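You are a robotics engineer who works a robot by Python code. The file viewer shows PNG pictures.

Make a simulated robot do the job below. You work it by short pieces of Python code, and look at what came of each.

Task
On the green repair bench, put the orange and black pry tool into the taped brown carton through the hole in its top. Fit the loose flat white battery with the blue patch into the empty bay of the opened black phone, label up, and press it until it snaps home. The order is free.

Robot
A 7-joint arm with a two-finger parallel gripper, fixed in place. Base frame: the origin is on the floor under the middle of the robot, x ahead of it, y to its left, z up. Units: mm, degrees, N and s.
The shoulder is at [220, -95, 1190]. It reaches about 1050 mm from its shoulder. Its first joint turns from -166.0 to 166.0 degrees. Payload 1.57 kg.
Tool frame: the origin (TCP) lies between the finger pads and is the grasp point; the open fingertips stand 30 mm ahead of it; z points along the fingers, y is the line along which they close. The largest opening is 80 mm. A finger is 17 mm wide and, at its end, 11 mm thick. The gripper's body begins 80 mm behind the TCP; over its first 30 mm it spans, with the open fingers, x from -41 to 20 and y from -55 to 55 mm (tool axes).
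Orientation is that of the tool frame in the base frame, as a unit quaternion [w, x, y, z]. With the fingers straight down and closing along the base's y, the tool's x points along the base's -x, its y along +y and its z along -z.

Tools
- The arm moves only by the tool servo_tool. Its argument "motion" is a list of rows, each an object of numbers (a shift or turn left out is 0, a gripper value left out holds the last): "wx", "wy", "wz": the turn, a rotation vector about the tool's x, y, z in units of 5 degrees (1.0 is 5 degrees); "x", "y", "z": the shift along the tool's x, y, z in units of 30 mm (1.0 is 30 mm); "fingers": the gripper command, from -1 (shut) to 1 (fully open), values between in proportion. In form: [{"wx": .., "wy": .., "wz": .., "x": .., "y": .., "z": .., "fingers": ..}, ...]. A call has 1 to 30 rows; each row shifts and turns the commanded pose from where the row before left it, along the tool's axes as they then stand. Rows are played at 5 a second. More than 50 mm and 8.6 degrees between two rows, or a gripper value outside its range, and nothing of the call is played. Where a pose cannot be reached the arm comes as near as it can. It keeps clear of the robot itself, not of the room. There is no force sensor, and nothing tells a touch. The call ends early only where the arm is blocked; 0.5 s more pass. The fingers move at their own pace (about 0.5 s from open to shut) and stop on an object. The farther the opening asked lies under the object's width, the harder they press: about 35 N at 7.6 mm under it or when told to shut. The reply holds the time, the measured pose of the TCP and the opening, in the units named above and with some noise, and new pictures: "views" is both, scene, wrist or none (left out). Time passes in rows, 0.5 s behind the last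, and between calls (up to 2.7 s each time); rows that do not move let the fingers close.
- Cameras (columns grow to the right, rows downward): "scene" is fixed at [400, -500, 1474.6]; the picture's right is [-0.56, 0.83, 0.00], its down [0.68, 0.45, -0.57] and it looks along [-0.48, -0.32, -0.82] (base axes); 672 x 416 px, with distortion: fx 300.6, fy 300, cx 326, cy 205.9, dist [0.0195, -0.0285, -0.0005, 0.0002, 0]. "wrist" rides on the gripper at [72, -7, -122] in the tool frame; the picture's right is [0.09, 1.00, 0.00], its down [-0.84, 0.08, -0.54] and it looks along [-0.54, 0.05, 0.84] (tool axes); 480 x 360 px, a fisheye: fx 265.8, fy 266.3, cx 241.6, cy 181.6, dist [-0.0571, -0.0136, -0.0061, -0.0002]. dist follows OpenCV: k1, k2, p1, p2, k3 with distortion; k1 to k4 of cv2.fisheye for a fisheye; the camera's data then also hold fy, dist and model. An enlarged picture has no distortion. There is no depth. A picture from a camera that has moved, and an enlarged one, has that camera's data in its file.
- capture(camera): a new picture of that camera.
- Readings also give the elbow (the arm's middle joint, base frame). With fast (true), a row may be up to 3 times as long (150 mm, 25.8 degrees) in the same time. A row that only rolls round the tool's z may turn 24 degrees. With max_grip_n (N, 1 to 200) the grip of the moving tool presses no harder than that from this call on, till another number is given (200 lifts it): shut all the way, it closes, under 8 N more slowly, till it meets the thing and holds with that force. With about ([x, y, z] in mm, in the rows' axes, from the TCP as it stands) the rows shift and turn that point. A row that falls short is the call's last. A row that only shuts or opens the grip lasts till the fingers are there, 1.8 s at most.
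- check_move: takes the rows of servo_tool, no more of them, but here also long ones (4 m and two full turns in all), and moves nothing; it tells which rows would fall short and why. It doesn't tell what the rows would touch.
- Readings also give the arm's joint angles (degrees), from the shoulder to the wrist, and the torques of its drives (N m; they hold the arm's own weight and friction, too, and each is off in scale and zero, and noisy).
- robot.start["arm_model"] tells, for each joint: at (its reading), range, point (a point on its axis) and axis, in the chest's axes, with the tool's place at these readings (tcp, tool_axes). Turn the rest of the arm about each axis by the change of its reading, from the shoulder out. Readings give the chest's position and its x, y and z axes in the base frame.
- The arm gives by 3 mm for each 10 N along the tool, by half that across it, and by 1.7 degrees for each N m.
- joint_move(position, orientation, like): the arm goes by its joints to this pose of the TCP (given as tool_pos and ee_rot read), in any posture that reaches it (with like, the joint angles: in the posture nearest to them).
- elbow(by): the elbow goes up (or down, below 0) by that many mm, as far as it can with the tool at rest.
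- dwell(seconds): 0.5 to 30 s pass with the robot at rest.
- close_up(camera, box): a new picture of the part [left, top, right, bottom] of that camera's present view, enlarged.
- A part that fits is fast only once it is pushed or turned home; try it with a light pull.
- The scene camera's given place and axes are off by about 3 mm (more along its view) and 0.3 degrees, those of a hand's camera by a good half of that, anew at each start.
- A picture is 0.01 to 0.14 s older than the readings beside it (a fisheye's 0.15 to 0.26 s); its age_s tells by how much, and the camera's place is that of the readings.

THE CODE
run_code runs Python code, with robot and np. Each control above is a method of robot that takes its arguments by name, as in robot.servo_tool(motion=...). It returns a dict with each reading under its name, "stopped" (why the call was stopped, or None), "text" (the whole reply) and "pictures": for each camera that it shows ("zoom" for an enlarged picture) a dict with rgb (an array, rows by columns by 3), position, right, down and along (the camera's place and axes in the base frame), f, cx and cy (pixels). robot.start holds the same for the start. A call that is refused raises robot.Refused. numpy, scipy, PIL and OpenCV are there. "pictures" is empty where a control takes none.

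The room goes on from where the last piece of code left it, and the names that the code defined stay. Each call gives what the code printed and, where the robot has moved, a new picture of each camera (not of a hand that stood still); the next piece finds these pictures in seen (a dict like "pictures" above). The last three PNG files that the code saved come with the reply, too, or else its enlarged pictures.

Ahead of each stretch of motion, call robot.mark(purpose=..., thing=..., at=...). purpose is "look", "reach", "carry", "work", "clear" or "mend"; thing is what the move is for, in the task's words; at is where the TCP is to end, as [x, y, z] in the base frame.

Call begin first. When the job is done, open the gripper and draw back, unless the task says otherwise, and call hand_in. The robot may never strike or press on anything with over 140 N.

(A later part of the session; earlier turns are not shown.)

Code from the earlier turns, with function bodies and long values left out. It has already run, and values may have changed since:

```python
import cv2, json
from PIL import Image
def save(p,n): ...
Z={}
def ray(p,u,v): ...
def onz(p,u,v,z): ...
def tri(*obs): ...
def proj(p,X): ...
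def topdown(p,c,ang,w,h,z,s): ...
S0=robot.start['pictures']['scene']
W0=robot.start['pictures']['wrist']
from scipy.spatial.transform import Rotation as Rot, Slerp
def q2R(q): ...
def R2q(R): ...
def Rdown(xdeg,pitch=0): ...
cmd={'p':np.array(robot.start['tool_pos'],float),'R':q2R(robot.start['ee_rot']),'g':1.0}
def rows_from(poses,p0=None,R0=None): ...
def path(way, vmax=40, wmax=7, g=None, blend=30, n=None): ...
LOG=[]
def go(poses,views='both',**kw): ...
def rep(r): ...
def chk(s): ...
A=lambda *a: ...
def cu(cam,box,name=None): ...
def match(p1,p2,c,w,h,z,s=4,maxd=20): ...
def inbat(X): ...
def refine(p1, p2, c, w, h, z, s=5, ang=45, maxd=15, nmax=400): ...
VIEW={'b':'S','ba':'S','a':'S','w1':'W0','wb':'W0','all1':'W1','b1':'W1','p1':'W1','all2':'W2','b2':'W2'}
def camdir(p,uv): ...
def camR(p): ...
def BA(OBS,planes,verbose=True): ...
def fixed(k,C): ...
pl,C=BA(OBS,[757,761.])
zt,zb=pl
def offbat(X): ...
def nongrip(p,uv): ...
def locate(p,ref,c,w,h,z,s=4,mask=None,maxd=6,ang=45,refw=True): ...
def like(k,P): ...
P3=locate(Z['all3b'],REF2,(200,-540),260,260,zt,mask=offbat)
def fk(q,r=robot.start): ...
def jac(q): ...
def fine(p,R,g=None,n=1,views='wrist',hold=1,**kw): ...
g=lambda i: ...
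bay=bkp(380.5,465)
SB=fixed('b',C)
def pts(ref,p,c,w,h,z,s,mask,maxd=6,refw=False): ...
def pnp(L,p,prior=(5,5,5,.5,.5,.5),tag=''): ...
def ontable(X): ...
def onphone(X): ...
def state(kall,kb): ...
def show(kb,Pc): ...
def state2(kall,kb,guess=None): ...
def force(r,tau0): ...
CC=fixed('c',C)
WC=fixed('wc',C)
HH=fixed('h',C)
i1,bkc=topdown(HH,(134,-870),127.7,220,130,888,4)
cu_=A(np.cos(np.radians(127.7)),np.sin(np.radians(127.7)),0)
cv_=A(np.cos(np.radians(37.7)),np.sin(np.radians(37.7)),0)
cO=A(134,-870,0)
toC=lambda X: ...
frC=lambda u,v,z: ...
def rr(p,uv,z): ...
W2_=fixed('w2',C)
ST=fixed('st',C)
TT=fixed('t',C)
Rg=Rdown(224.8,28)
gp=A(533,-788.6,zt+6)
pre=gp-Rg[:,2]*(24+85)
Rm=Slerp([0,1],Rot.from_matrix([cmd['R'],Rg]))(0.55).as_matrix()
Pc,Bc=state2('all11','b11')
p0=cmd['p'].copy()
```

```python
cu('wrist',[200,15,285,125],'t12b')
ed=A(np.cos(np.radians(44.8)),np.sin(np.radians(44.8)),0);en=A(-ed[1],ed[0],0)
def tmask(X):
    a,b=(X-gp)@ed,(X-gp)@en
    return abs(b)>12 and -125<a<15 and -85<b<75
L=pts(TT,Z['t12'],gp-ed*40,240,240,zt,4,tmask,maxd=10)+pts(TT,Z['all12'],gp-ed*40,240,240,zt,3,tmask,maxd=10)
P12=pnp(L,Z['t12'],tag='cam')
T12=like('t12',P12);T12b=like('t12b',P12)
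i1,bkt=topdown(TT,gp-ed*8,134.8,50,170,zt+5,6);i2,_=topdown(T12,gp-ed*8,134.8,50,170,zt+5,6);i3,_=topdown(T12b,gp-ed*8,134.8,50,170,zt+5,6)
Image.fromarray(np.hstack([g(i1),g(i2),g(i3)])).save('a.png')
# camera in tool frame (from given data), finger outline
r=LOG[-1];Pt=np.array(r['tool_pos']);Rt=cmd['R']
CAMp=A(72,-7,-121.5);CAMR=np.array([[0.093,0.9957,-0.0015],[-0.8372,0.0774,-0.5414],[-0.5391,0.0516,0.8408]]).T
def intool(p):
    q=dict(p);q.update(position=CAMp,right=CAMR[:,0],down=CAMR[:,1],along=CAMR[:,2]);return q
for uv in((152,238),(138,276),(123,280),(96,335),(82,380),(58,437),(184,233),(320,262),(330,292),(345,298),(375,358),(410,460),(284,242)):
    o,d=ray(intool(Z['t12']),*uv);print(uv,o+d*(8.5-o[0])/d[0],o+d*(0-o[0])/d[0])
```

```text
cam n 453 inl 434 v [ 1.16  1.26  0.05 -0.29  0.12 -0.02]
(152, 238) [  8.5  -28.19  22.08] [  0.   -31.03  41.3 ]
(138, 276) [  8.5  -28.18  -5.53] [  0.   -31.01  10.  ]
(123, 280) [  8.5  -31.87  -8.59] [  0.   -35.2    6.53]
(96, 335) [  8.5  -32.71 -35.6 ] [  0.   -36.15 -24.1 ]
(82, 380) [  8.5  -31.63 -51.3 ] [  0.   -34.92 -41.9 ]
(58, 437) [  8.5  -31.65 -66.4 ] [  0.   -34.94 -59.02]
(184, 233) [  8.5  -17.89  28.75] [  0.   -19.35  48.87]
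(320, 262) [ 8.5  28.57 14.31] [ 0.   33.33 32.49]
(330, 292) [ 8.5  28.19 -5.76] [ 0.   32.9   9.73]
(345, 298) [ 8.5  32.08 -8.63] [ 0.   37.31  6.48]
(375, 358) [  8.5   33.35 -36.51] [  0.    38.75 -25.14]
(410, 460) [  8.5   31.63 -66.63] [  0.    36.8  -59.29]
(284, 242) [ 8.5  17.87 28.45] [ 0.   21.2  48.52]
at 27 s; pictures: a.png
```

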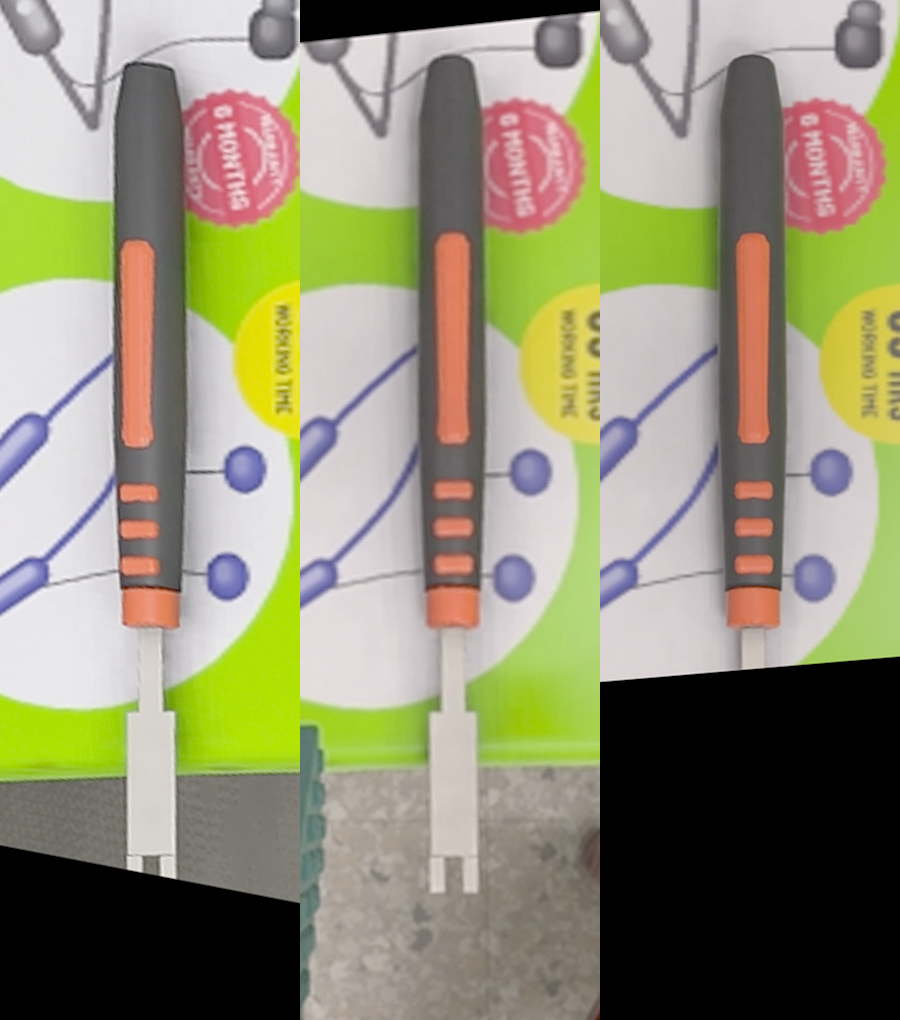

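```python
_,bk3=topdown(like('b3',P3),(197.7,-536.2),44.9,100,100,zt,9)
tipc=camR(P3).T@(bk3(463,436)-P3['position']);RCT=camR(P3).T@Rdown(135.0)
def hand(P): return P['position']+camR(P)@tipc, camR(P)@RCT
tip,Rh=hand(P12);print('tip',tip,'cmd tip',cmd['p']+30*cmd['R'][:,2],Rot.from_matrix(Rh@cmd['R'].T).as_rotvec(degrees=True))
gt=bkt(152.7,556);gt[2]=zt+4.0+1.0;print(gt)
tg=cmd['p']+(gt-tip)
mid=tg+A(0,0,9)-cmd['R'][:,2]*4
r=go(path([(mid,cmd['R'])],vmax=20,g=-0.35),views='none')
r=rep(robot.dwell(seconds=0.5))
cu('wrist',[100,0,380,280],'all13');cu('wrist',[160,10,330,180],'t13')
L=pts(TT,Z['t13'],gp-ed*40,240,240,zt,5,tmask,maxd=10)+pts(T12,Z['t13'],gp-ed*40,240,240,zt,5,tmask,maxd=10,refw=True)+pts(TT,Z['all13'],gp-ed*40,240,240,zt,3,tmask,maxd=10)
P13=pnp(L,Z['t13'],tag='cam');tip,Rh=hand(P13);print('tip',tip,'to go',gt-tip,(gt-tip)@ed,(gt-tip)@en,'planned',tg-cmd['p'],Rot.from_matrix(Rh@cmd['R'].T).as_rotvec(degrees=True))
```

```text
tip [ 561.83 -758.67  834.62] cmd tip [ 559.32 -762.47  835.02] [ 0.07 -0.03 -0.04]
[ 532.45 -788.52  764.27]
t 28.8 stopped None pos [ 541.7 -779.9  803.3] err [ 0.45  1.16 -0.38] rot err [-0.26 -0.1  -0.28] gap 26.1
  q [-104.4, -82.7, -139.4, 60.8, -105.3, 76.0, -80.4] tau [-1.67, 35.47, 5.05, -3.29, -0.52, -0.07, -0.31] elbow [354.7, -512.4, 1212.7]
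t 29.3 stopped None pos [ 541.8 -779.9  803.4] err [ 0.55  1.16 -0.28] rot err [-0.26 -0.1  -0.28] gap 26.1
  q [-104.4, -82.7, -139.4, 60.9, -105.4, 76.0, -80.3] tau [-1.25, 35.66, 5.19, -3.56, -0.45, 0.23, -0.36] elbow [354.7, -512.4, 1212.7]
cam n 831 inl 814 v [ 0.55  1.51 -0.14 -0.32  0.12  0.07]
tip [ 532.81 -787.49  776.62] to go [ -0.36  -1.02 -12.35] -0.9756854042435359 -0.47062957247458553 planned [ -1.33  -1.32 -12.53] [-0.23 -0.16 -0.06]
at 29 s; pictures: scene, wrist, 098_zoom.png, 099_zoom.png
```

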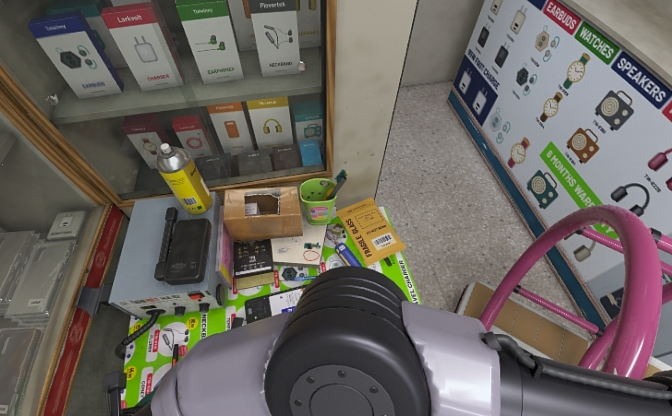

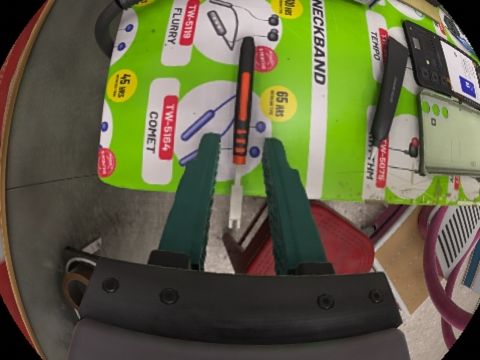

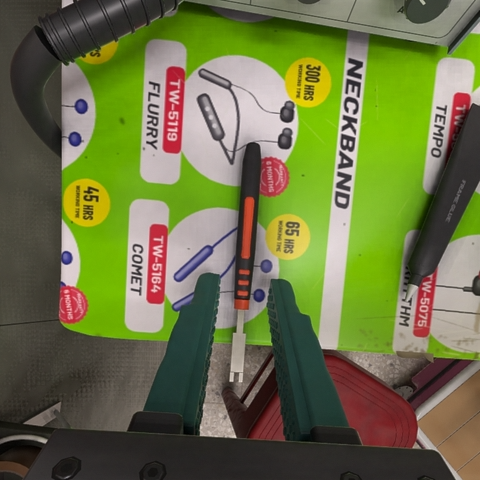

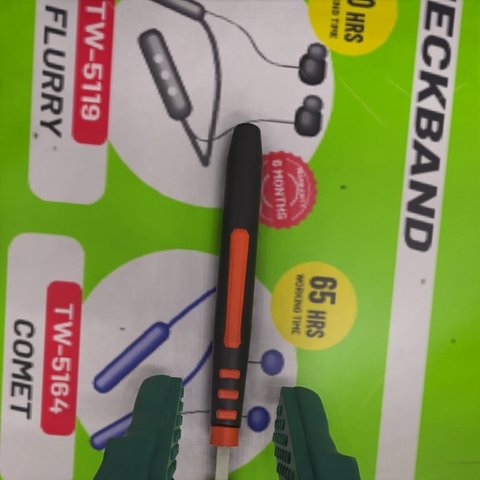

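```python
tg=cmd['p']+(gt-tip)-3.5*ed+A(0,0,-0.5)
r=go(path([(tg,cmd['R'])],n=4),views='none')
r=rep(robot.servo_tool(motion=[{'fingers':-1}],max_grip_n=20,views='none'))
r=rep(robot.dwell(seconds=0.5))
cu('wrist',[100,0,380,280],'all14');cu('wrist',[140,20,340,250],'t14')
L=pts(TT,Z['t14'],gp-ed*40,240,240,zt,5,tmask,maxd=10)+pts(T12,Z['t14'],gp-ed*40,240,240,zt,5,tmask,maxd=10,refw=True)+pts(TT,Z['all14'],gp-ed*40,240,240,zt,3,tmask,maxd=10)
P14=pnp(L,Z['t14'],tag='cam');tip,Rh=hand(P14);print('tip',tip,'over bench',tip[2]-zt,(tip-gt)@ed,(tip-gt)@en)
```

```text
t 30.5 stopped None pos [ 540.5 -783.   791.1] err [2.09 1.55 0.27] rot err [-0.19  0.09 -0.17] gap 26.1
  q [-105.2, -83.6, -141.2, 59.3, -103.6, 74.2, -80.3] tau [-1.14, 35.44, 5.19, -3.17, -0.48, 0.01, -0.37] elbow [358.8, -508.9, 1205.8]
t 32.0 stopped None pos [ 540.3 -783.   791.3] err [1.89 1.55 0.47] rot err [ 0.07  0.04 -0.25] gap 10.0
  q [-105.3, -83.7, -141.2, 58.9, -103.4, 74.6, -81.0] tau [-1.91, 35.15, 4.88, -3.61, -0.41, 0.23, -0.43] elbow [360.3, -507.9, 1208.3]
t 32.5 stopped None pos [ 540.5 -783.   791.4] err [2.09 1.55 0.57] rot err [ 0.07  0.04 -0.25] gap 9.9
  q [-105.3, -83.7, -141.2, 58.9, -103.4, 74.6, -81.0] tau [-1.53, 35.79, 5.07, -3.28, -0.48, 0.15, -0.41] elbow [360.3, -507.9, 1208.3]
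cam n 944 inl 912 v [ 0.31  0.82 -0.92 -0.34 -0.01  0.09]
tip [ 529.94 -790.72  764.27] over bench 5.006874682789544 -3.3367724939001664 0.20289680668438623
at 33 s; pictures: scene, wrist, 104_zoom.png, 105_zoom.png
```

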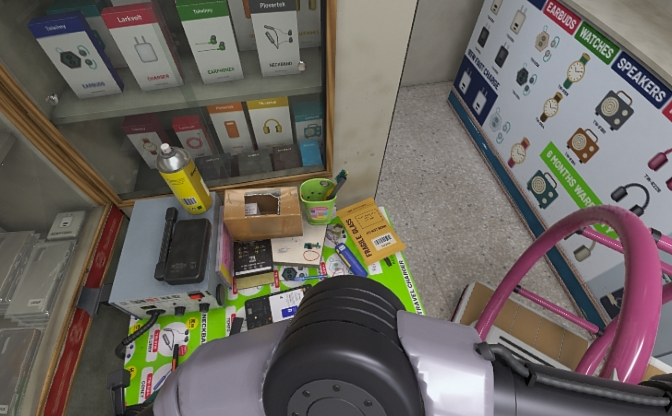

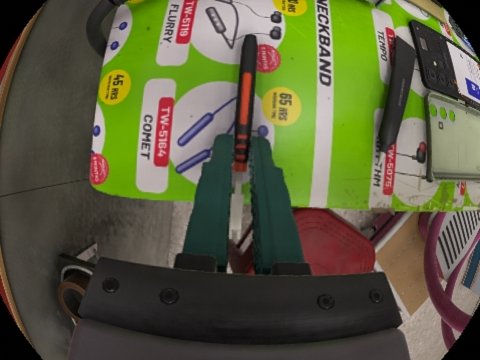

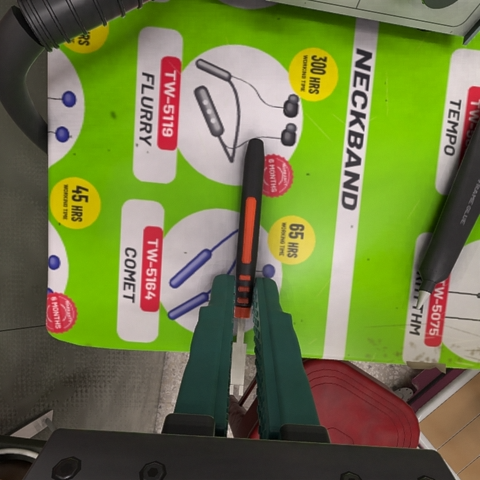

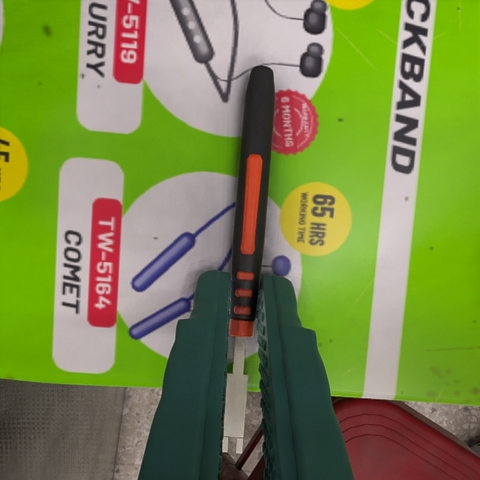

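```python
S0f=dict(S0);S0f.update({a:SB[a] for a in('position','right','down','along')})
W0f=dict(W0);W0f.update({a:WC[a] for a in('position','right','down','along')})
X,e=tri((ST,629,79),(W2_,249,143));print('cabinet corner',toC(X),e)
a=cv2.resize(W0['rgb'][190:300,0:110],None,fx=7,fy=7,interpolation=cv2.INTER_CUBIC);Image.fromarray(g(a)).save('a.png')
print('station back right top corner',toC(tri((ST,405,119),(WC,50,272))[0]),tri((ST,405,119),(WC,50,272))[1])
for z in (870,880,890,900): print(z,'can base',toC(onz(ST,372,140,z)),toC(onz(WC,95,325,z)),'st front R',toC(onz(ST,393,322,z)),'st front L',toC(onz(ST,199,332,z)))
for z in (1050,1075,1100,1125): print(z,'can top',toC(onz(ST,309,35,z)))
for z in (800,830,860): print(z,'cab rail',toC(onz(ST,420,108,z)),toC(onz(ST,629,79,z)),toC(onz(ST,225,137,z)))
```

```text
cabinet corner [ 182.59 -107.53  856.4 ] [4.76, 4.76]
station back right top corner [-109.35  -26.56  907.13] [4.57, 4.57]
870 can base [-159.    -19.54  870.  ] [-197.07   15.93  870.  ] st front R [-95.33 221.09 870.  ] st front L [-295.83  218.04  870.  ]
880 can base [-154.24  -12.03  880.  ] [-180.84   14.76  880.  ] st front R [-91.62 224.63 880.  ] st front L [-288.81  221.62  880.  ]
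890 can base [-149.48   -4.53  890.  ] [-164.62   13.59  890.  ] st front R [-87.91 228.16 890.  ] st front L [-281.78  225.21  890.  ]
900 can base [-144.72    2.98  900.  ] [-148.39   12.41  900.  ] st front R [-84.2  231.69 900.  ] st front L [-274.76  228.79  900.  ]
1050 can top [-162.2   -24.77 1050.  ]
1075 can top [-145.07    2.25 1075.  ]
1100 can top [-127.94   29.27 1100.  ]
1125 can top [-110.81   56.3  1125.  ]
800 cab rail [-131.09 -126.81  800.  ] [ 184.73 -162.66  800.  ] [-404.99  -92.04  800.  ]
830 cab rail [-119.53 -101.86  830.  ] [ 182.26 -136.12  830.  ] [-381.26  -68.63  830.  ]
860 cab rail [-107.97  -76.9   860.  ] [ 179.79 -109.57  860.  ] [-357.53  -45.22  860.  ]
at 33 s; pictures: a.png
```

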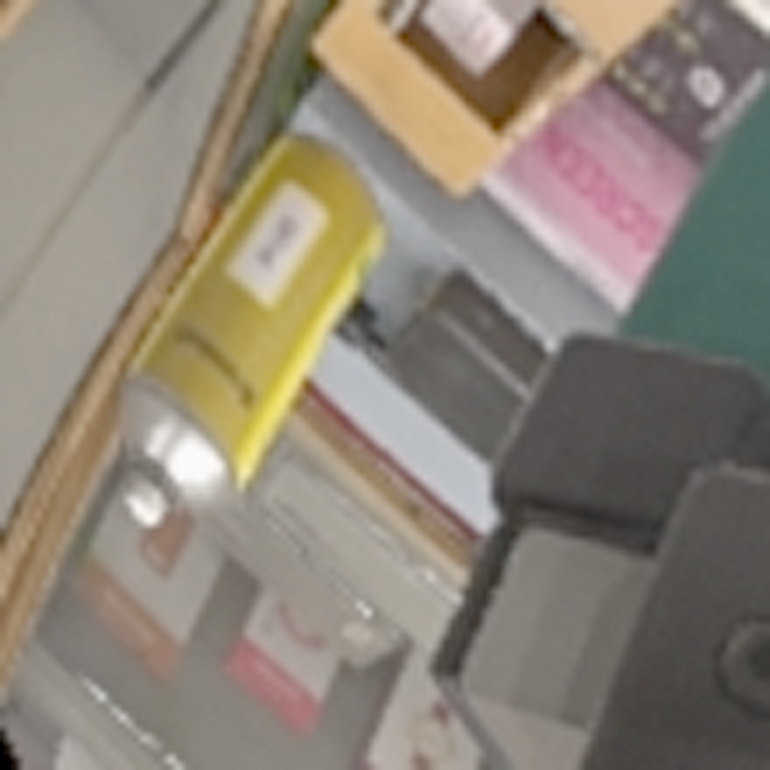

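```python
Rc=Rot.from_rotvec(cu_*0,degrees=True).as_matrix()@Rdown(148.7,-6)
dl=Rg.T@(-ed);print('tool axis in hand',dl,'in carton axes',(Rc@dl)@cu_,(Rc@dl)@cv_,(Rc@dl)[2])
off=tip-(cmd['p']+30*cmd['R'][:,2]);print('offset true-cmd',off)
def tcp(u,v,z,R): return frC(u,v,z)-30*R[:,2]-A(1.5,2.5,0)
sl=Slerp([0,1],Rot.from_matrix([cmd['R'],Rc]));S=lambda t:sl(t).as_matrix()
p0=cmd['p'].copy()
way=[(p0+A(0,0,85),S(0.03)),(tcp(-70,270,955,S(0.55)),S(0.55)),(tcp(-35,90,968,S(0.95)),S(0.95)),(tcp(-33,31,956,Rc),Rc)]
print(chk([(w[0],w[1],None) for w in way]+[(tcp(-33,31,920,Rc),Rc,None),(tcp(16,11,884,Rc),Rc,None),(tcp(16,11,832,Rc),Rc,None)]))
ps=path(way,vmax=34,wmax=6.5,blend=35);print(len(ps))
for P,Q,_ in ps[::2]:
    G=P+30*Q[:,2];print(toC(G),toC(G+80*Q@dl),toC(G-60*Q@dl))
```

```text
tool axis in hand [0.88 0.   0.47] in carton axes 0.7739732505681406 -0.29710049497256297 -0.5591929034707468
offset true-cmd [ 1.52  3.75 -0.07]
every row is in reach
18
[-181.4   358.31  775.63] [-190.88  278.87  775.47] [-174.29  417.88  775.75]
[-178.34  355.98  837.5 ] [-185.48  276.31  836.4 ] [-172.99  415.74  838.32]
[-151.45  334.22  876.98] [-144.33  254.87  869.74] [-156.79  393.73  882.41]
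[-117.89  306.51  909.03] [-95.57 231.11 894.31] [-134.63  363.06  920.07]
[-85.08 278.58 940.98] [-49.13 210.73 918.54] [-112.04  329.47  957.81]
[-63.6  230.39 957.53] [-16.84 172.63 927.92] [-98.67 273.71 979.75]
[-50.99 166.27 962.1 ] [  3.77 120.43 926.04] [-92.06 200.65 989.14]
[-39.35 101.96 965.91] [ 20.77  69.75 924.1 ] [-84.44 126.12 997.28]
[-34.43  39.25 958.23] [ 27.33  14.51 913.8 ] [-80.75  57.8  991.54]
at 33 s; pictures: scene, wrist
```

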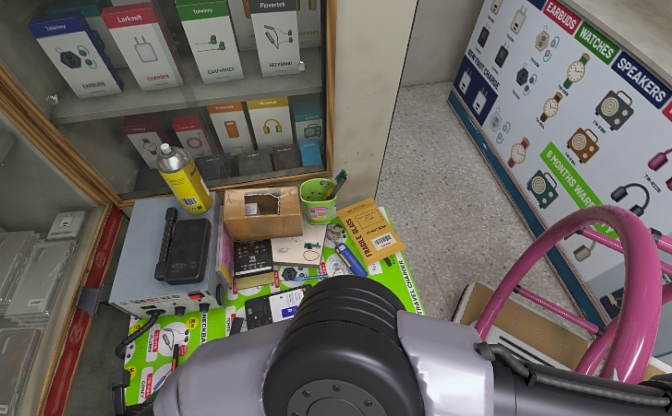

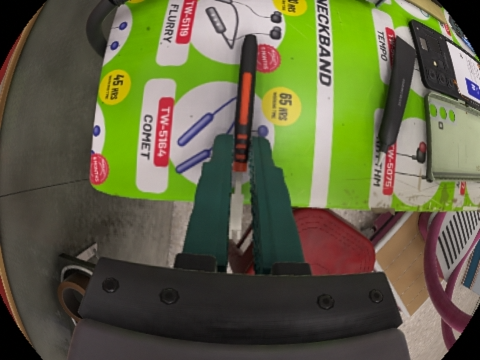

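```python
way=[(p0+A(0,0,150),S(0.08)),(tcp(-75,290,985,S(0.55)),S(0.55)),(tcp(-35,100,978,S(0.95)),S(0.95)),(tcp(-33,31,958,Rc),Rc)]
ps=path(way,vmax=34,wmax=6.5,blend=40);print(len(ps),chk(ps))
ok=True
for P,Q,_ in ps:
    G=P+30*Q[:,2];B=toC(G+80*Q@dl)
    clr=np.linalg.norm([max(0,B[0]+84),max(0,B[1]-235),max(0,B[2]-905)]);print(B,round(clr),end=' | ');ok&=clr>30
if ok:
    robot.mark(purpose='carry',thing='pry tool',at=[float(x) for x in tcp(16,11,833,Rc)])
    r=go(ps,views='none')
    r=rep(robot.dwell(seconds=0.5))
    cu('wrist',[100,0,380,280],'all15');cu('wrist',[150,10,330,190],'t15');cu('scene',[205,140,345,250],'s15')
```

```text
20 every row is in reach
[-190.66  278.87  775.33] 44 | [-188.82  278.9   805.54] 44 | [-186.82  278.99  838.48] 44 | [-184.83  279.13  871.42] 44 | [-178.59  276.07  899.05] 41 | [-160.63  269.11  916.17] 36 | [-135.96  258.87  925.43] 31 | [-110.84  248.98  933.54] 32 | [-86.21 240.03 941.63] 37 | [-62.2  231.95 949.71] 50 | [-41.39 219.74 954.51] 65 | [-25.67 200.1  954.93] 77 | [-14.04 174.25 951.13] 84 | [ -3.5  147.95 946.87] 91 | [  6.38 122.02 942.81] 98 | [ 15.51  96.41 938.89] 105 | [ 22.34  71.18 933.04] 110 | [ 25.98  41.74 925.65] 112 | [ 27.42  14.44 916.63] 112 | [ 27.86   4.52 913.26] 112 | t 36.9 stopped None pos [ 175.1 -875.4  989.9] err [0.57 2.62 2.06] rot err [0.05 0.15 0.16] gap 9.9
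  q [-64.1, -74.1, -121.8, 53.3, -77.9, 84.8, -65.7] tau [-0.72, 35.95, 6.45, -3.5, -0.09, -0.11, -0.39] elbow [66.9, -493.1, 1291.9]
t 37.4 stopped None pos [ 174.8 -875.7  989.4] err [0.27 2.32 1.56] rot err [-0.03  0.3   0.16] gap 9.9
  q [-64.1, -74.1, -121.9, 53.3, -78.0, 84.6, -65.6] tau [-1.41, 35.64, 6.93, -2.42, -0.11, 0.01, -0.46] elbow [66.9, -493.1, 1291.9]
at 37 s; pictures: scene, wrist, 112_zoom.png, 113_zoom.png, 114_zoom.png
```

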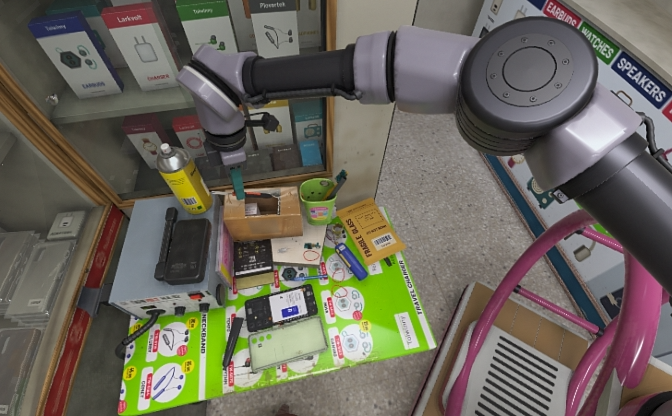

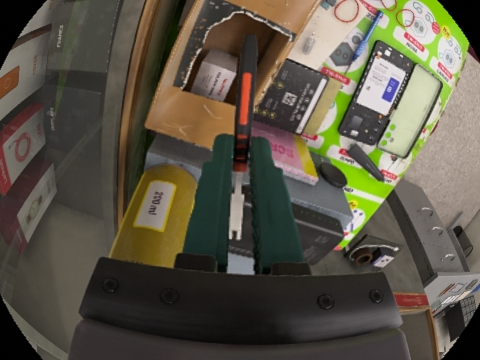

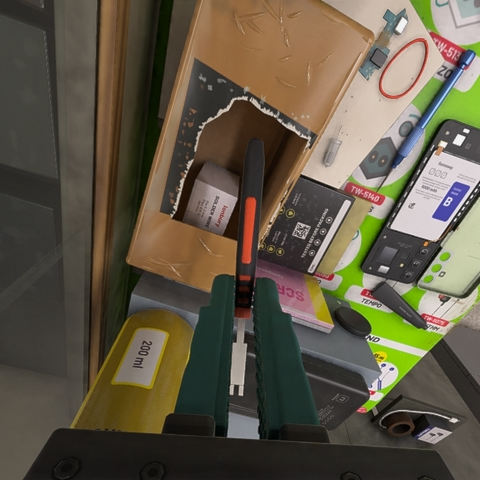

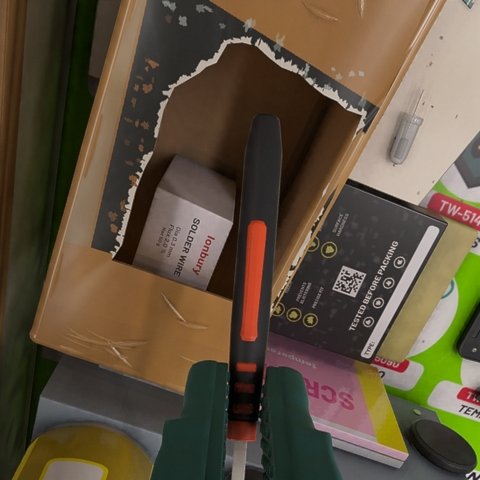

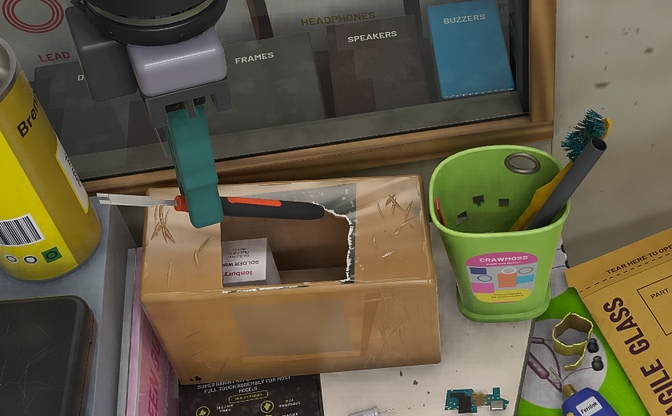

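```python
VIEW['s15']='S';S15=fixed('s15',C)
def ctop(X):
    u,v,_=toC(X);return -82<u<88 and -38<v<44 and not(-42<u<42 and -19<v<39)
def stop_(X):
    u,v,_=toC(X);return -50<u<-17 and -15<v<16
L=[]
for k in('t15','all15'):
    L+=pts(HH,Z[k],cO,230,230,887,5,ctop,maxd=10)+pts(HH,Z[k],frC(-33,0,0),70,70,859.6,8,stop_,maxd=10)
Lt=pts(SB,Z['all15'],bay,260,330,zt,3,ontable,maxd=12)
print(len(L),len(Lt))
P15=pnp(L+Lt,Z['t15'],prior=(3,3,3,.3,.3,.3),tag='cam');tip,Rh=hand(P15);print('G',toC(tip),Rot.from_matrix(Rh@cmd['R'].T).as_rotvec(degrees=True))
T15=like('t15',P15);A15=like('all15',P15)
for n,a,b in(('butt',(S15,324,212),(T15,266,119)),('blade',(S15,98,199),(A15,237,395)),('collar',(S15,177,203),(T15,241,438))):
    X,e=tri(a,b);print(n,toC(X),e)
print('pred butt',toC(tip+79.5*Rh@dl),'blade',toC(tip-60*Rh@dl))
i1,_=topdown(HH,(134,-870),127.7,200,110,887,5);i2,_=topdown(A15,(134,-870),127.7,200,110,887,5)
for i in(i1,i2):
    for u in range(-80,81,20):
        for v in range(-40,41,20): cv2.circle(i,(500+5*u,275+5*v),2,(0,255,255),-1)
Image.fromarray(np.vstack([g(i1),g(i2)])).save('a.png')
```

```text
243 9
cam n 252 inl 232 v [ 3.18  2.82  0.1  -0.07 -0.15 -0.07]
G [-32.    32.11 959.68] [-0.16  0.46  0.04]
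butt [ 29.72   8.15 916.56] [0.78, 0.78]
blade [-76.75  50.22 993.88] [0.06, 0.06]
collar [-42.75  36.2  968.99] [0.02, 0.02]
pred butt [ 29.64   8.09 915.59] blade [-78.52  50.24 992.96]
at 37 s; pictures: a.png
```

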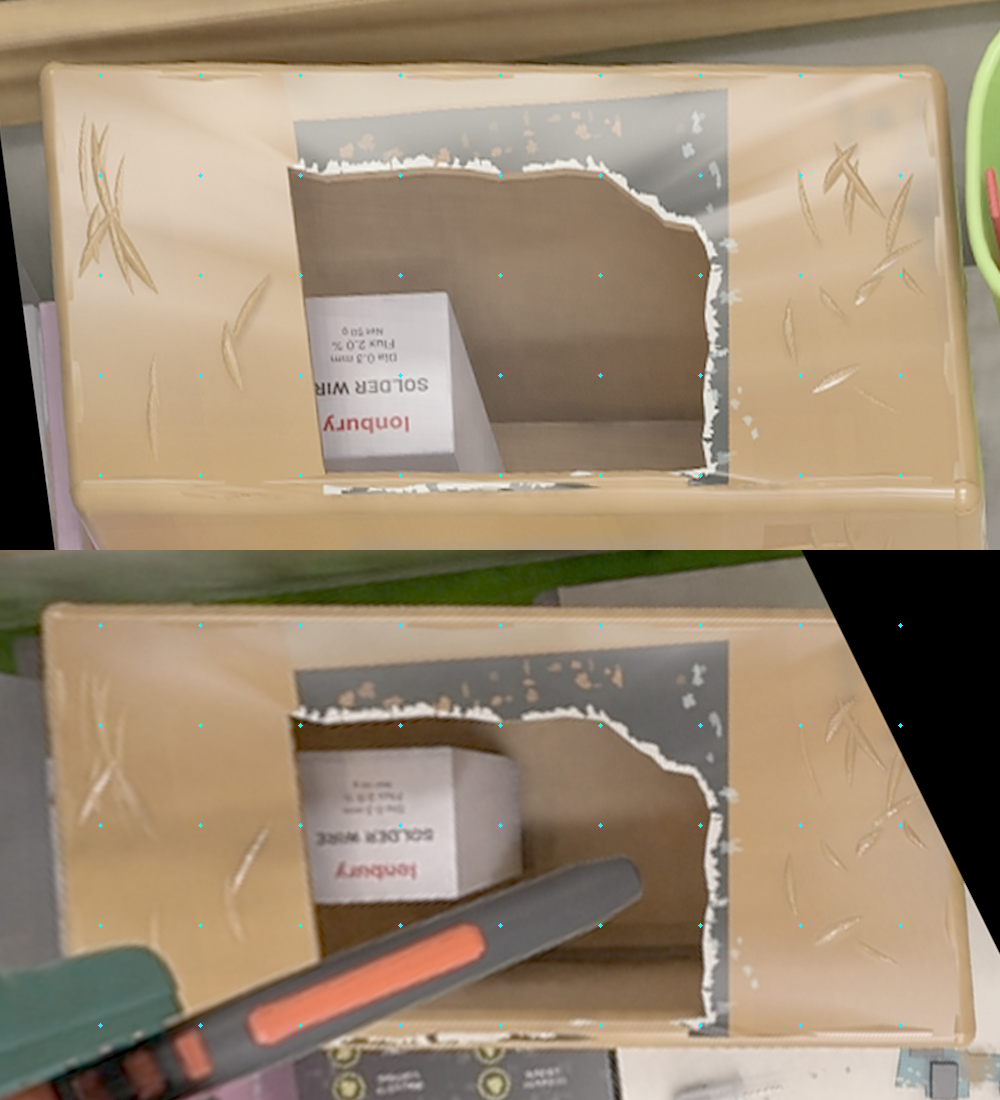

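```python
print('cam',toC(P15['position']))
_,bq=topdown(A15,(134,-870),127.7,200,110,887,5)
def rq(p,uv,z): return toC(onz(p,*proj(p,bq(*uv))[0],z))
print('top edge',rq(A15,(452,197),859.6),rq(A15,(458,348),859.6))
for z in(775,780,785,790,795,800): print(z,rq(A15,(521,212),z),rq(A15,(523,322),z),'floor front',rq(A15,(660,405),z), 'scene floor back',rq(HH,(600,421),z))
i2,_=topdown(T15,(134,-870),127.7,120,90,887,9);Image.fromarray((255*(i2/255.)**0.45).astype(np.uint8)).save('a.png')
```

```text
cam [  46.82   -4.79 1102.7 ]
top edge [-16.77 -16.97 859.6 ] [-15.41  17.06 859.6 ]
775 [-17.93 -16.66 775.  ] [-17.32  16.77 775.  ] floor front [ 24.31  41.99 775.  ] scene floor back [ -0.79 -48.04 775.  ]
780 [-16.94 -16.47 780.  ] [-16.34  16.44 780.  ] floor front [ 24.65  41.27 780.  ] scene floor back [  0.14 -44.59 780.  ]
785 [-15.95 -16.29 785.  ] [-15.36  16.11 785.  ] floor front [ 24.99  40.56 785.  ] scene floor back [  1.07 -41.15 785.  ]
790 [-14.97 -16.11 790.  ] [-14.39  15.78 790.  ] floor front [ 25.34  39.85 790.  ] scene floor back [  2.  -37.7 790. ]
795 [-13.98 -15.93 795.  ] [-13.41  15.45 795.  ] floor front [ 25.68  39.13 795.  ] scene floor back [  2.93 -34.25 795.  ]
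800 [-12.99 -15.75 800.  ] [-12.43  15.12 800.  ] floor front [ 26.02  38.42 800.  ] scene floor back [  3.85 -30.8  800.  ]
at 37 s; pictures: a.png
```

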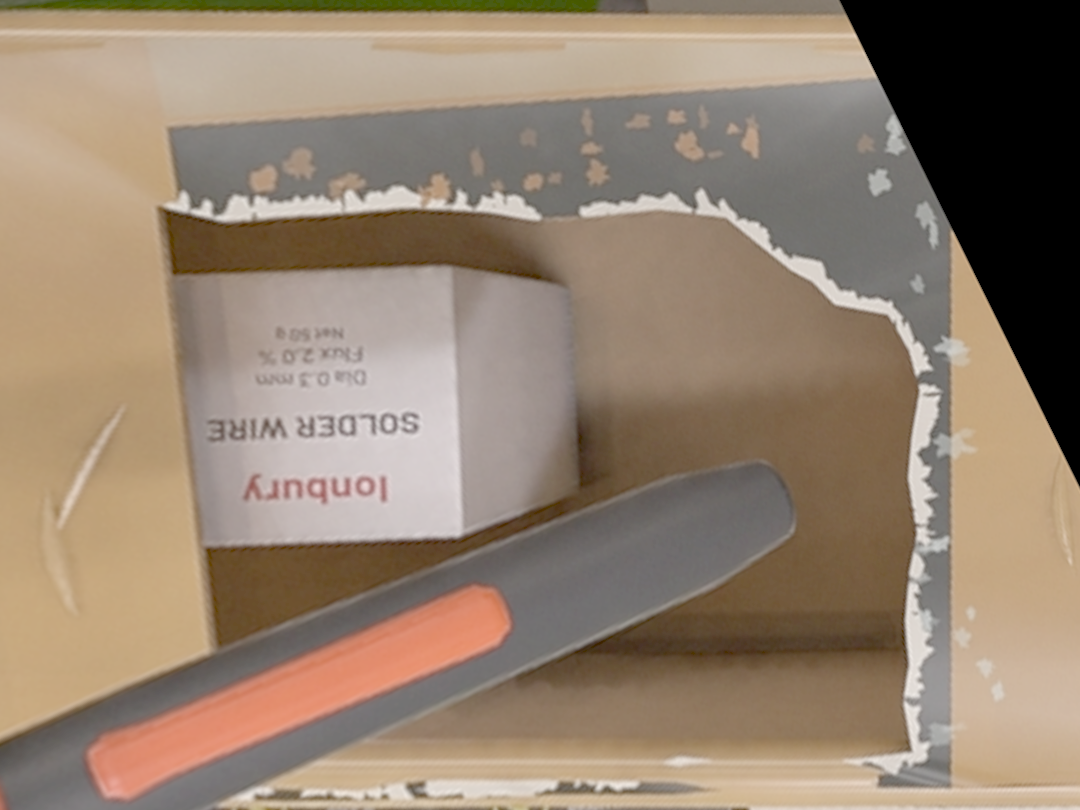

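```python
off=tip-(cmd['p']+30*cmd['R'][:,2]);print(off)
def tcp(u,v,z,R): return frC(u,v,z)-30*R[:,2]-off
Rf=Rdown(148.7,-2.5)
way=[(tcp(-31,31.5,922,Rc),Rc),(tcp(17,12.5,886,Rc),Rc),(tcp(17,12.5,852,Rc),Rc),(tcp(16,12.8,829,Rf),Rf)]
ps=path(way,vmax=12,wmax=3,blend=8)
for P,Q,_ in ps:
    G=P+30*Q[:,2]+off;print(toC(G),toC(G+80*Q@dl),toC(G-59*Q@dl))
r=go(ps,views='none')
r=rep(robot.dwell(seconds=0.5))
cu('wrist',[100,0,380,280],'all16');cu('scene',[205,140,345,250],'s16')
```

```text
[1.77 3.97 1.68]
[-31.9   32.05 955.79] [ 30.02   8.28 911.06] [-77.56  49.58 988.78]
[-31.61  31.87 945.09] [ 30.3    8.11 900.35] [-77.28  49.4  978.08]
[-31.3   31.69 933.41] [ 30.61   7.92 888.68] [-76.97  49.21 966.41]
[-29.25  30.82 922.75] [ 32.67   7.05 878.02] [-74.92  48.35 955.74]
[-21.89  27.9  915.17] [ 40.02   4.13 870.43] [-67.56  45.42 948.16]
[-12.99  24.37 908.49] [ 48.93   0.6  863.75] [-58.65  41.9  941.48]
[ -4.08  20.84 901.81] [ 57.84  -2.92 857.07] [-49.74  38.37 934.8 ]
[  4.83  17.32 895.13] [ 66.75  -6.45 850.39] [-40.83  34.85 928.12]
[ 13.28  13.97 888.19] [ 75.19  -9.79 843.45] [-32.39  31.5  921.18]
[ 16.95  12.52 878.57] [ 78.87 -11.25 833.83] [-28.71  30.05 911.56]
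[ 17.    12.5  866.92] [ 78.92 -11.27 822.18] [-28.66  30.03 899.91]
[ 16.89  12.54 855.24] [ 78.81 -11.23 810.51] [-28.77  30.07 888.24]
[ 16.63  12.61 843.56] [ 79.47 -11.51 800.32] [-29.71  30.4  875.45]
[ 16.17  12.75 832.88] [ 80.13 -11.8  791.57] [-31.    30.86 863.35]
[ 16.   12.8 829. ] [ 80.35 -11.9  788.4 ] [-31.46  31.02 858.94]
t 40.9 stopped None pos [ 131.2 -851.9  858.4] err [-0.26  0.9   1.11] rot err [0.19 0.31 0.09] gap 9.9
  q [-61.6, -82.4, -125.8, 55.6, -81.2, 76.1, -62.1] tau [-0.83, 34.84, 6.65, -2.34, -0.13, -0.11, -0.35] elbow [42.6, -491.2, 1225.0]
t 41.4 stopped None pos [ 130.9 -851.9  858.3] err [-0.56  0.9   1.01] rot err [0.16 0.2  0.2 ] gap 9.9
  q [-61.5, -82.4, -125.8, 55.8, -81.2, 75.8, -62.0] tau [-0.5, 34.94, 6.83, -2.87, -0.14, -0.2, -0.42] elbow [40.5, -492.6, 1225.1]
at 42 s; pictures: scene, wrist, 118_zoom.png, 119_zoom.png
```

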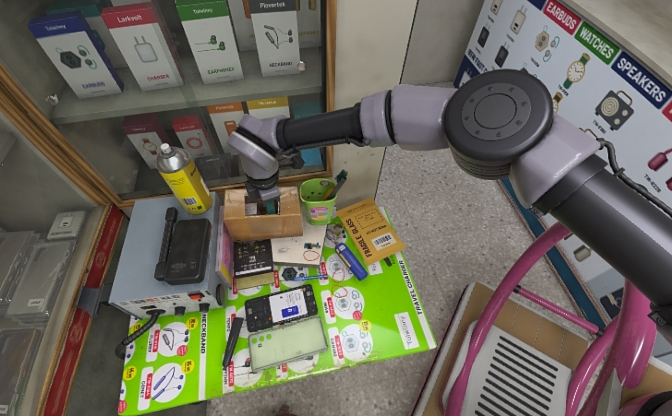

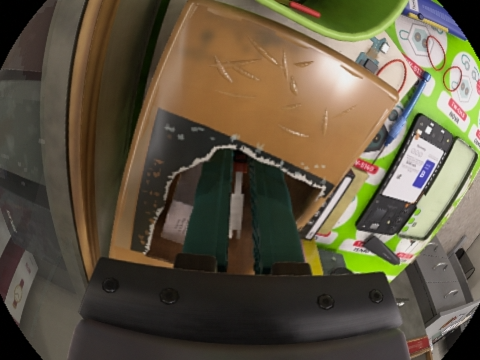

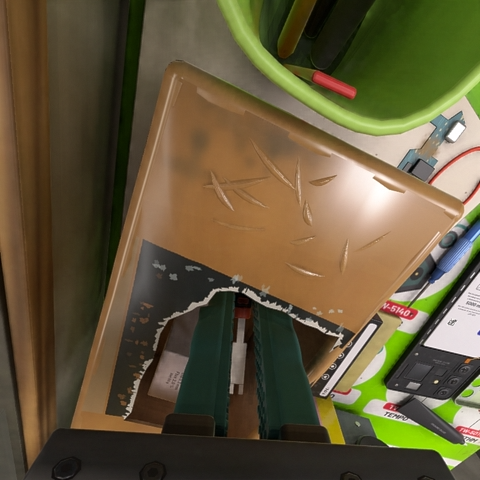

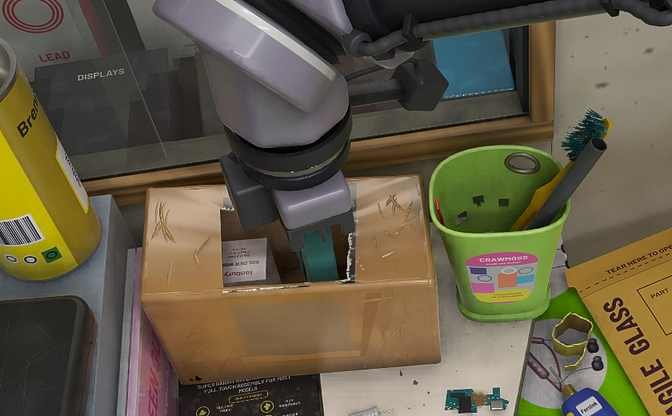

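```python
robot.mark(purpose='clear',thing='pry tool',at=[float(x) for x in cmd['p']+A(25,20,190)])
r=rep(robot.servo_tool(motion=[{'fingers':-0.58}],views='none'))
r=rep(robot.dwell(seconds=0.7))
p=cu('wrist',[165,120,325,280],'t17');Image.fromarray((255*(p['rgb']/255.)**0.5).astype(np.uint8)).resize((800,800)).save('a.png')
```

```text
t 42.3 stopped None pos [ 130.8 -851.6  857.9] err [-0.66  1.2   0.61] rot err [-0.09  0.15 -0.03] gap 16.7
  q [-61.3, -82.3, -125.7, 56.1, -81.3, 75.5, -61.7] tau [-0.61, 34.71, 7.01, -2.38, -0.07, -0.1, -0.38] elbow [42.5, -490.1, 1223.6]
t 43.0 stopped None pos [ 130.8 -851.5  857.9] err [-0.66  1.3   0.61] rot err [-0.09  0.15 -0.03] gap 16.7
  q [-61.3, -82.3, -125.7, 56.1, -81.3, 75.5, -61.7] tau [-1.47, 34.84, 7.05, -2.88, -0.07, 0.05, -0.43] elbow [40.1, -492.0, 1222.5]
at 43 s; pictures: scene, wrist, a.png
```

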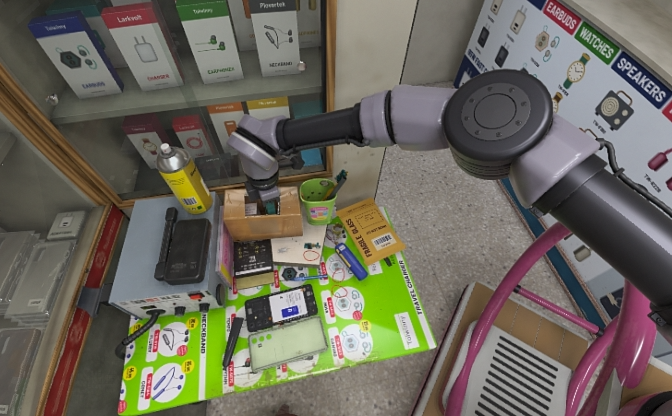

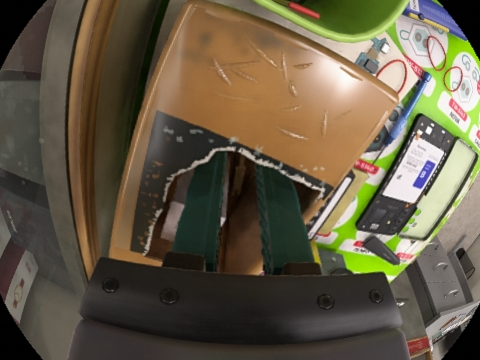

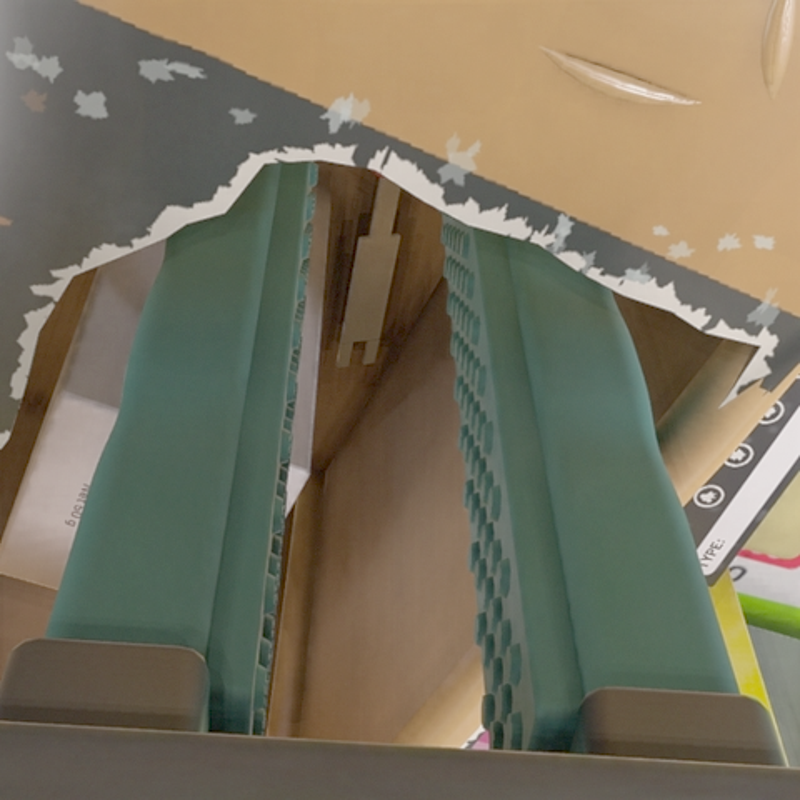

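```python
p0=cmd['p'].copy();R=cmd['R']
ps=path([(p0-R[:,2]*105,R),(tcp(5,75,1015,R),R)],vmax=24,blend=20)
ps=[(P,Q,(-0.58 if (P-p0)[2]<95 else 1.0)) for P,Q,_ in ps]
r=go(ps,views='none',max_grip_n=200)
r=rep(robot.dwell(seconds=1.0))
p=cu('wrist',[130,0,290,130],'t18');p2=cu('scene',[110,140,440,416],'s18');p3=cu('scene',[236,278,332,338],'ph18')
Image.fromarray((255*(p['rgb']/255.)**0.6).astype(np.uint8)).resize((800,800)).save('a.png')
Image.fromarray(p3['rgb']).save('b.png')
Sn=robot.capture(camera='scene')['pictures']['scene']
a=S0['rgb'][130:416,100:450];b=Sn['rgb'][130:416,100:450]
Image.fromarray(cv2.resize(np.hstack([a,b]),None,fx=2.2,fy=2.2,interpolation=cv2.INTER_CUBIC)).save('c.png')
```

```text
t 45.7 stopped None pos [ 190.8 -822.7 1044.5] err [3.4  0.77 1.21] rot err [-0.14  0.4   0.08] gap 79.8
  q [-59.7, -64.9, -120.9, 68.3, -77.6, 85.2, -58.1] tau [-2.33, 32.54, 7.82, -3.99, 0.04, 0.08, -0.34] elbow [50.2, -459.3, 1351.9]
t 46.7 stopped None pos [ 191.3 -822.6 1044.6] err [3.9  0.87 1.31] rot err [-0.28  0.32  0.08] gap 79.8
  q [-59.7, -64.9, -120.9, 68.3, -77.6, 85.2, -58.0] tau [-1.59, 32.67, 7.79, -3.29, -0.09, -0.01, -0.39] elbow [50.2, -459.3, 1351.9]
at 47 s; pictures: scene, wrist, a.png, b.png, c.png
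```

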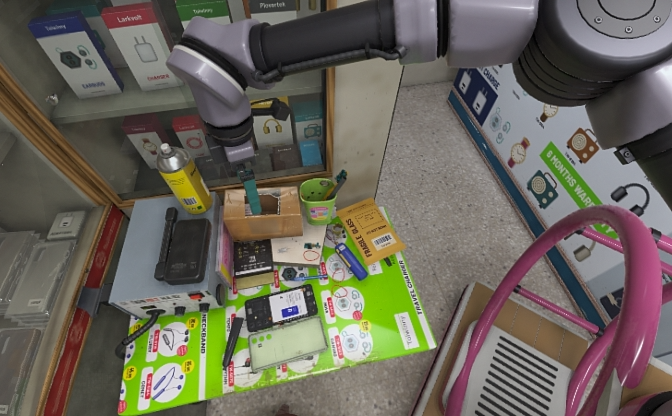

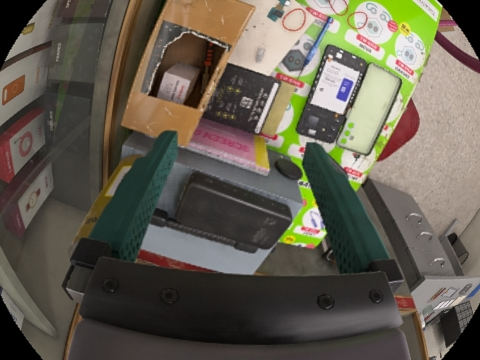

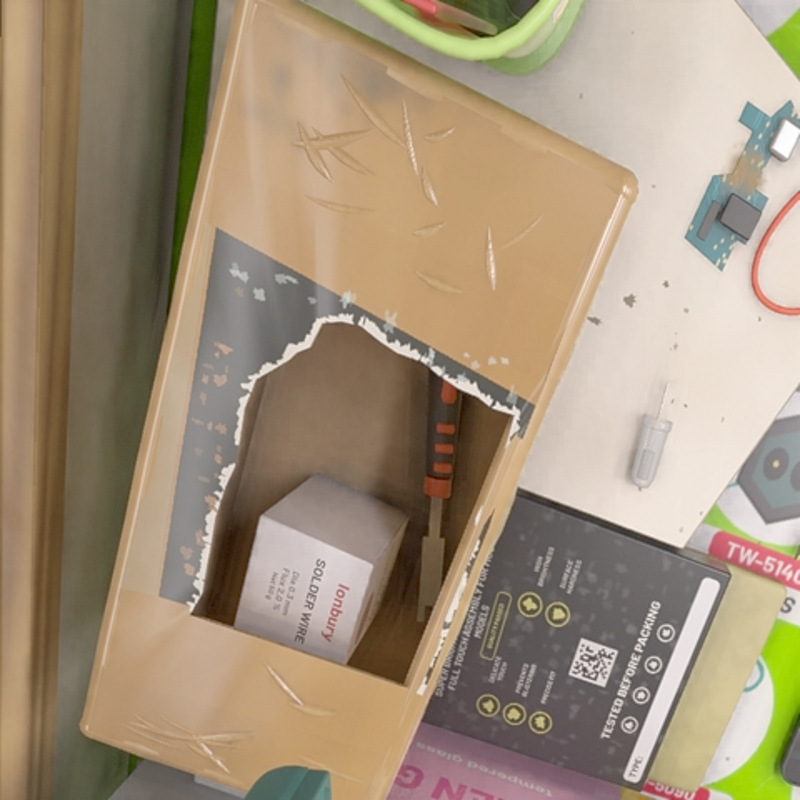

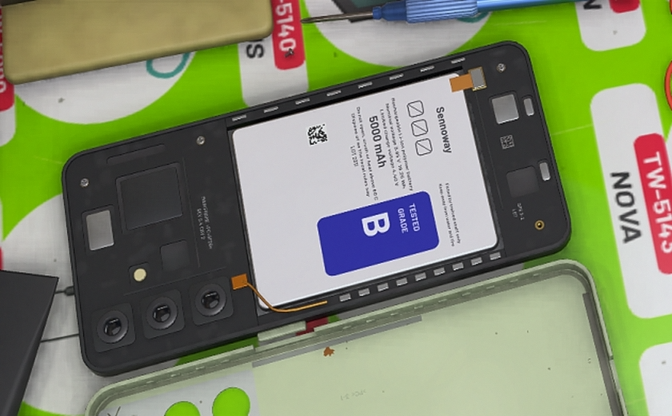

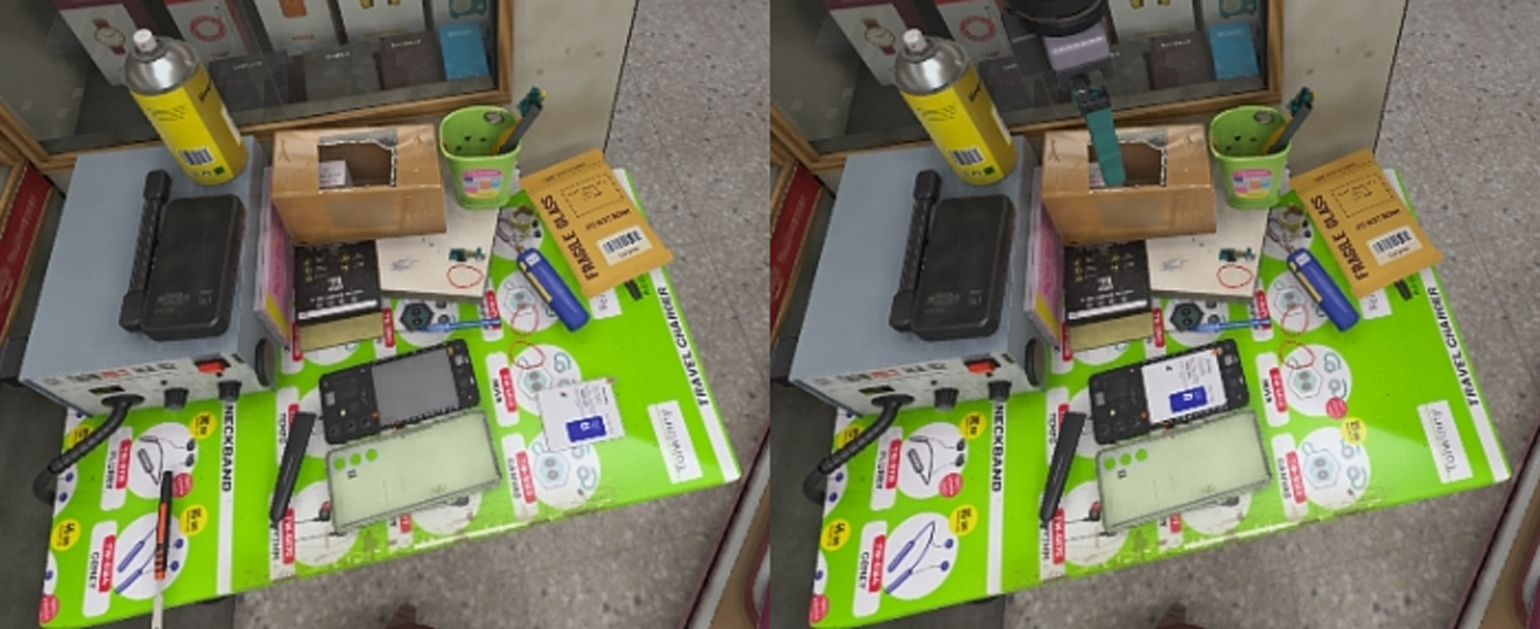

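Request:
hand_in()

```text
Handed in.
```

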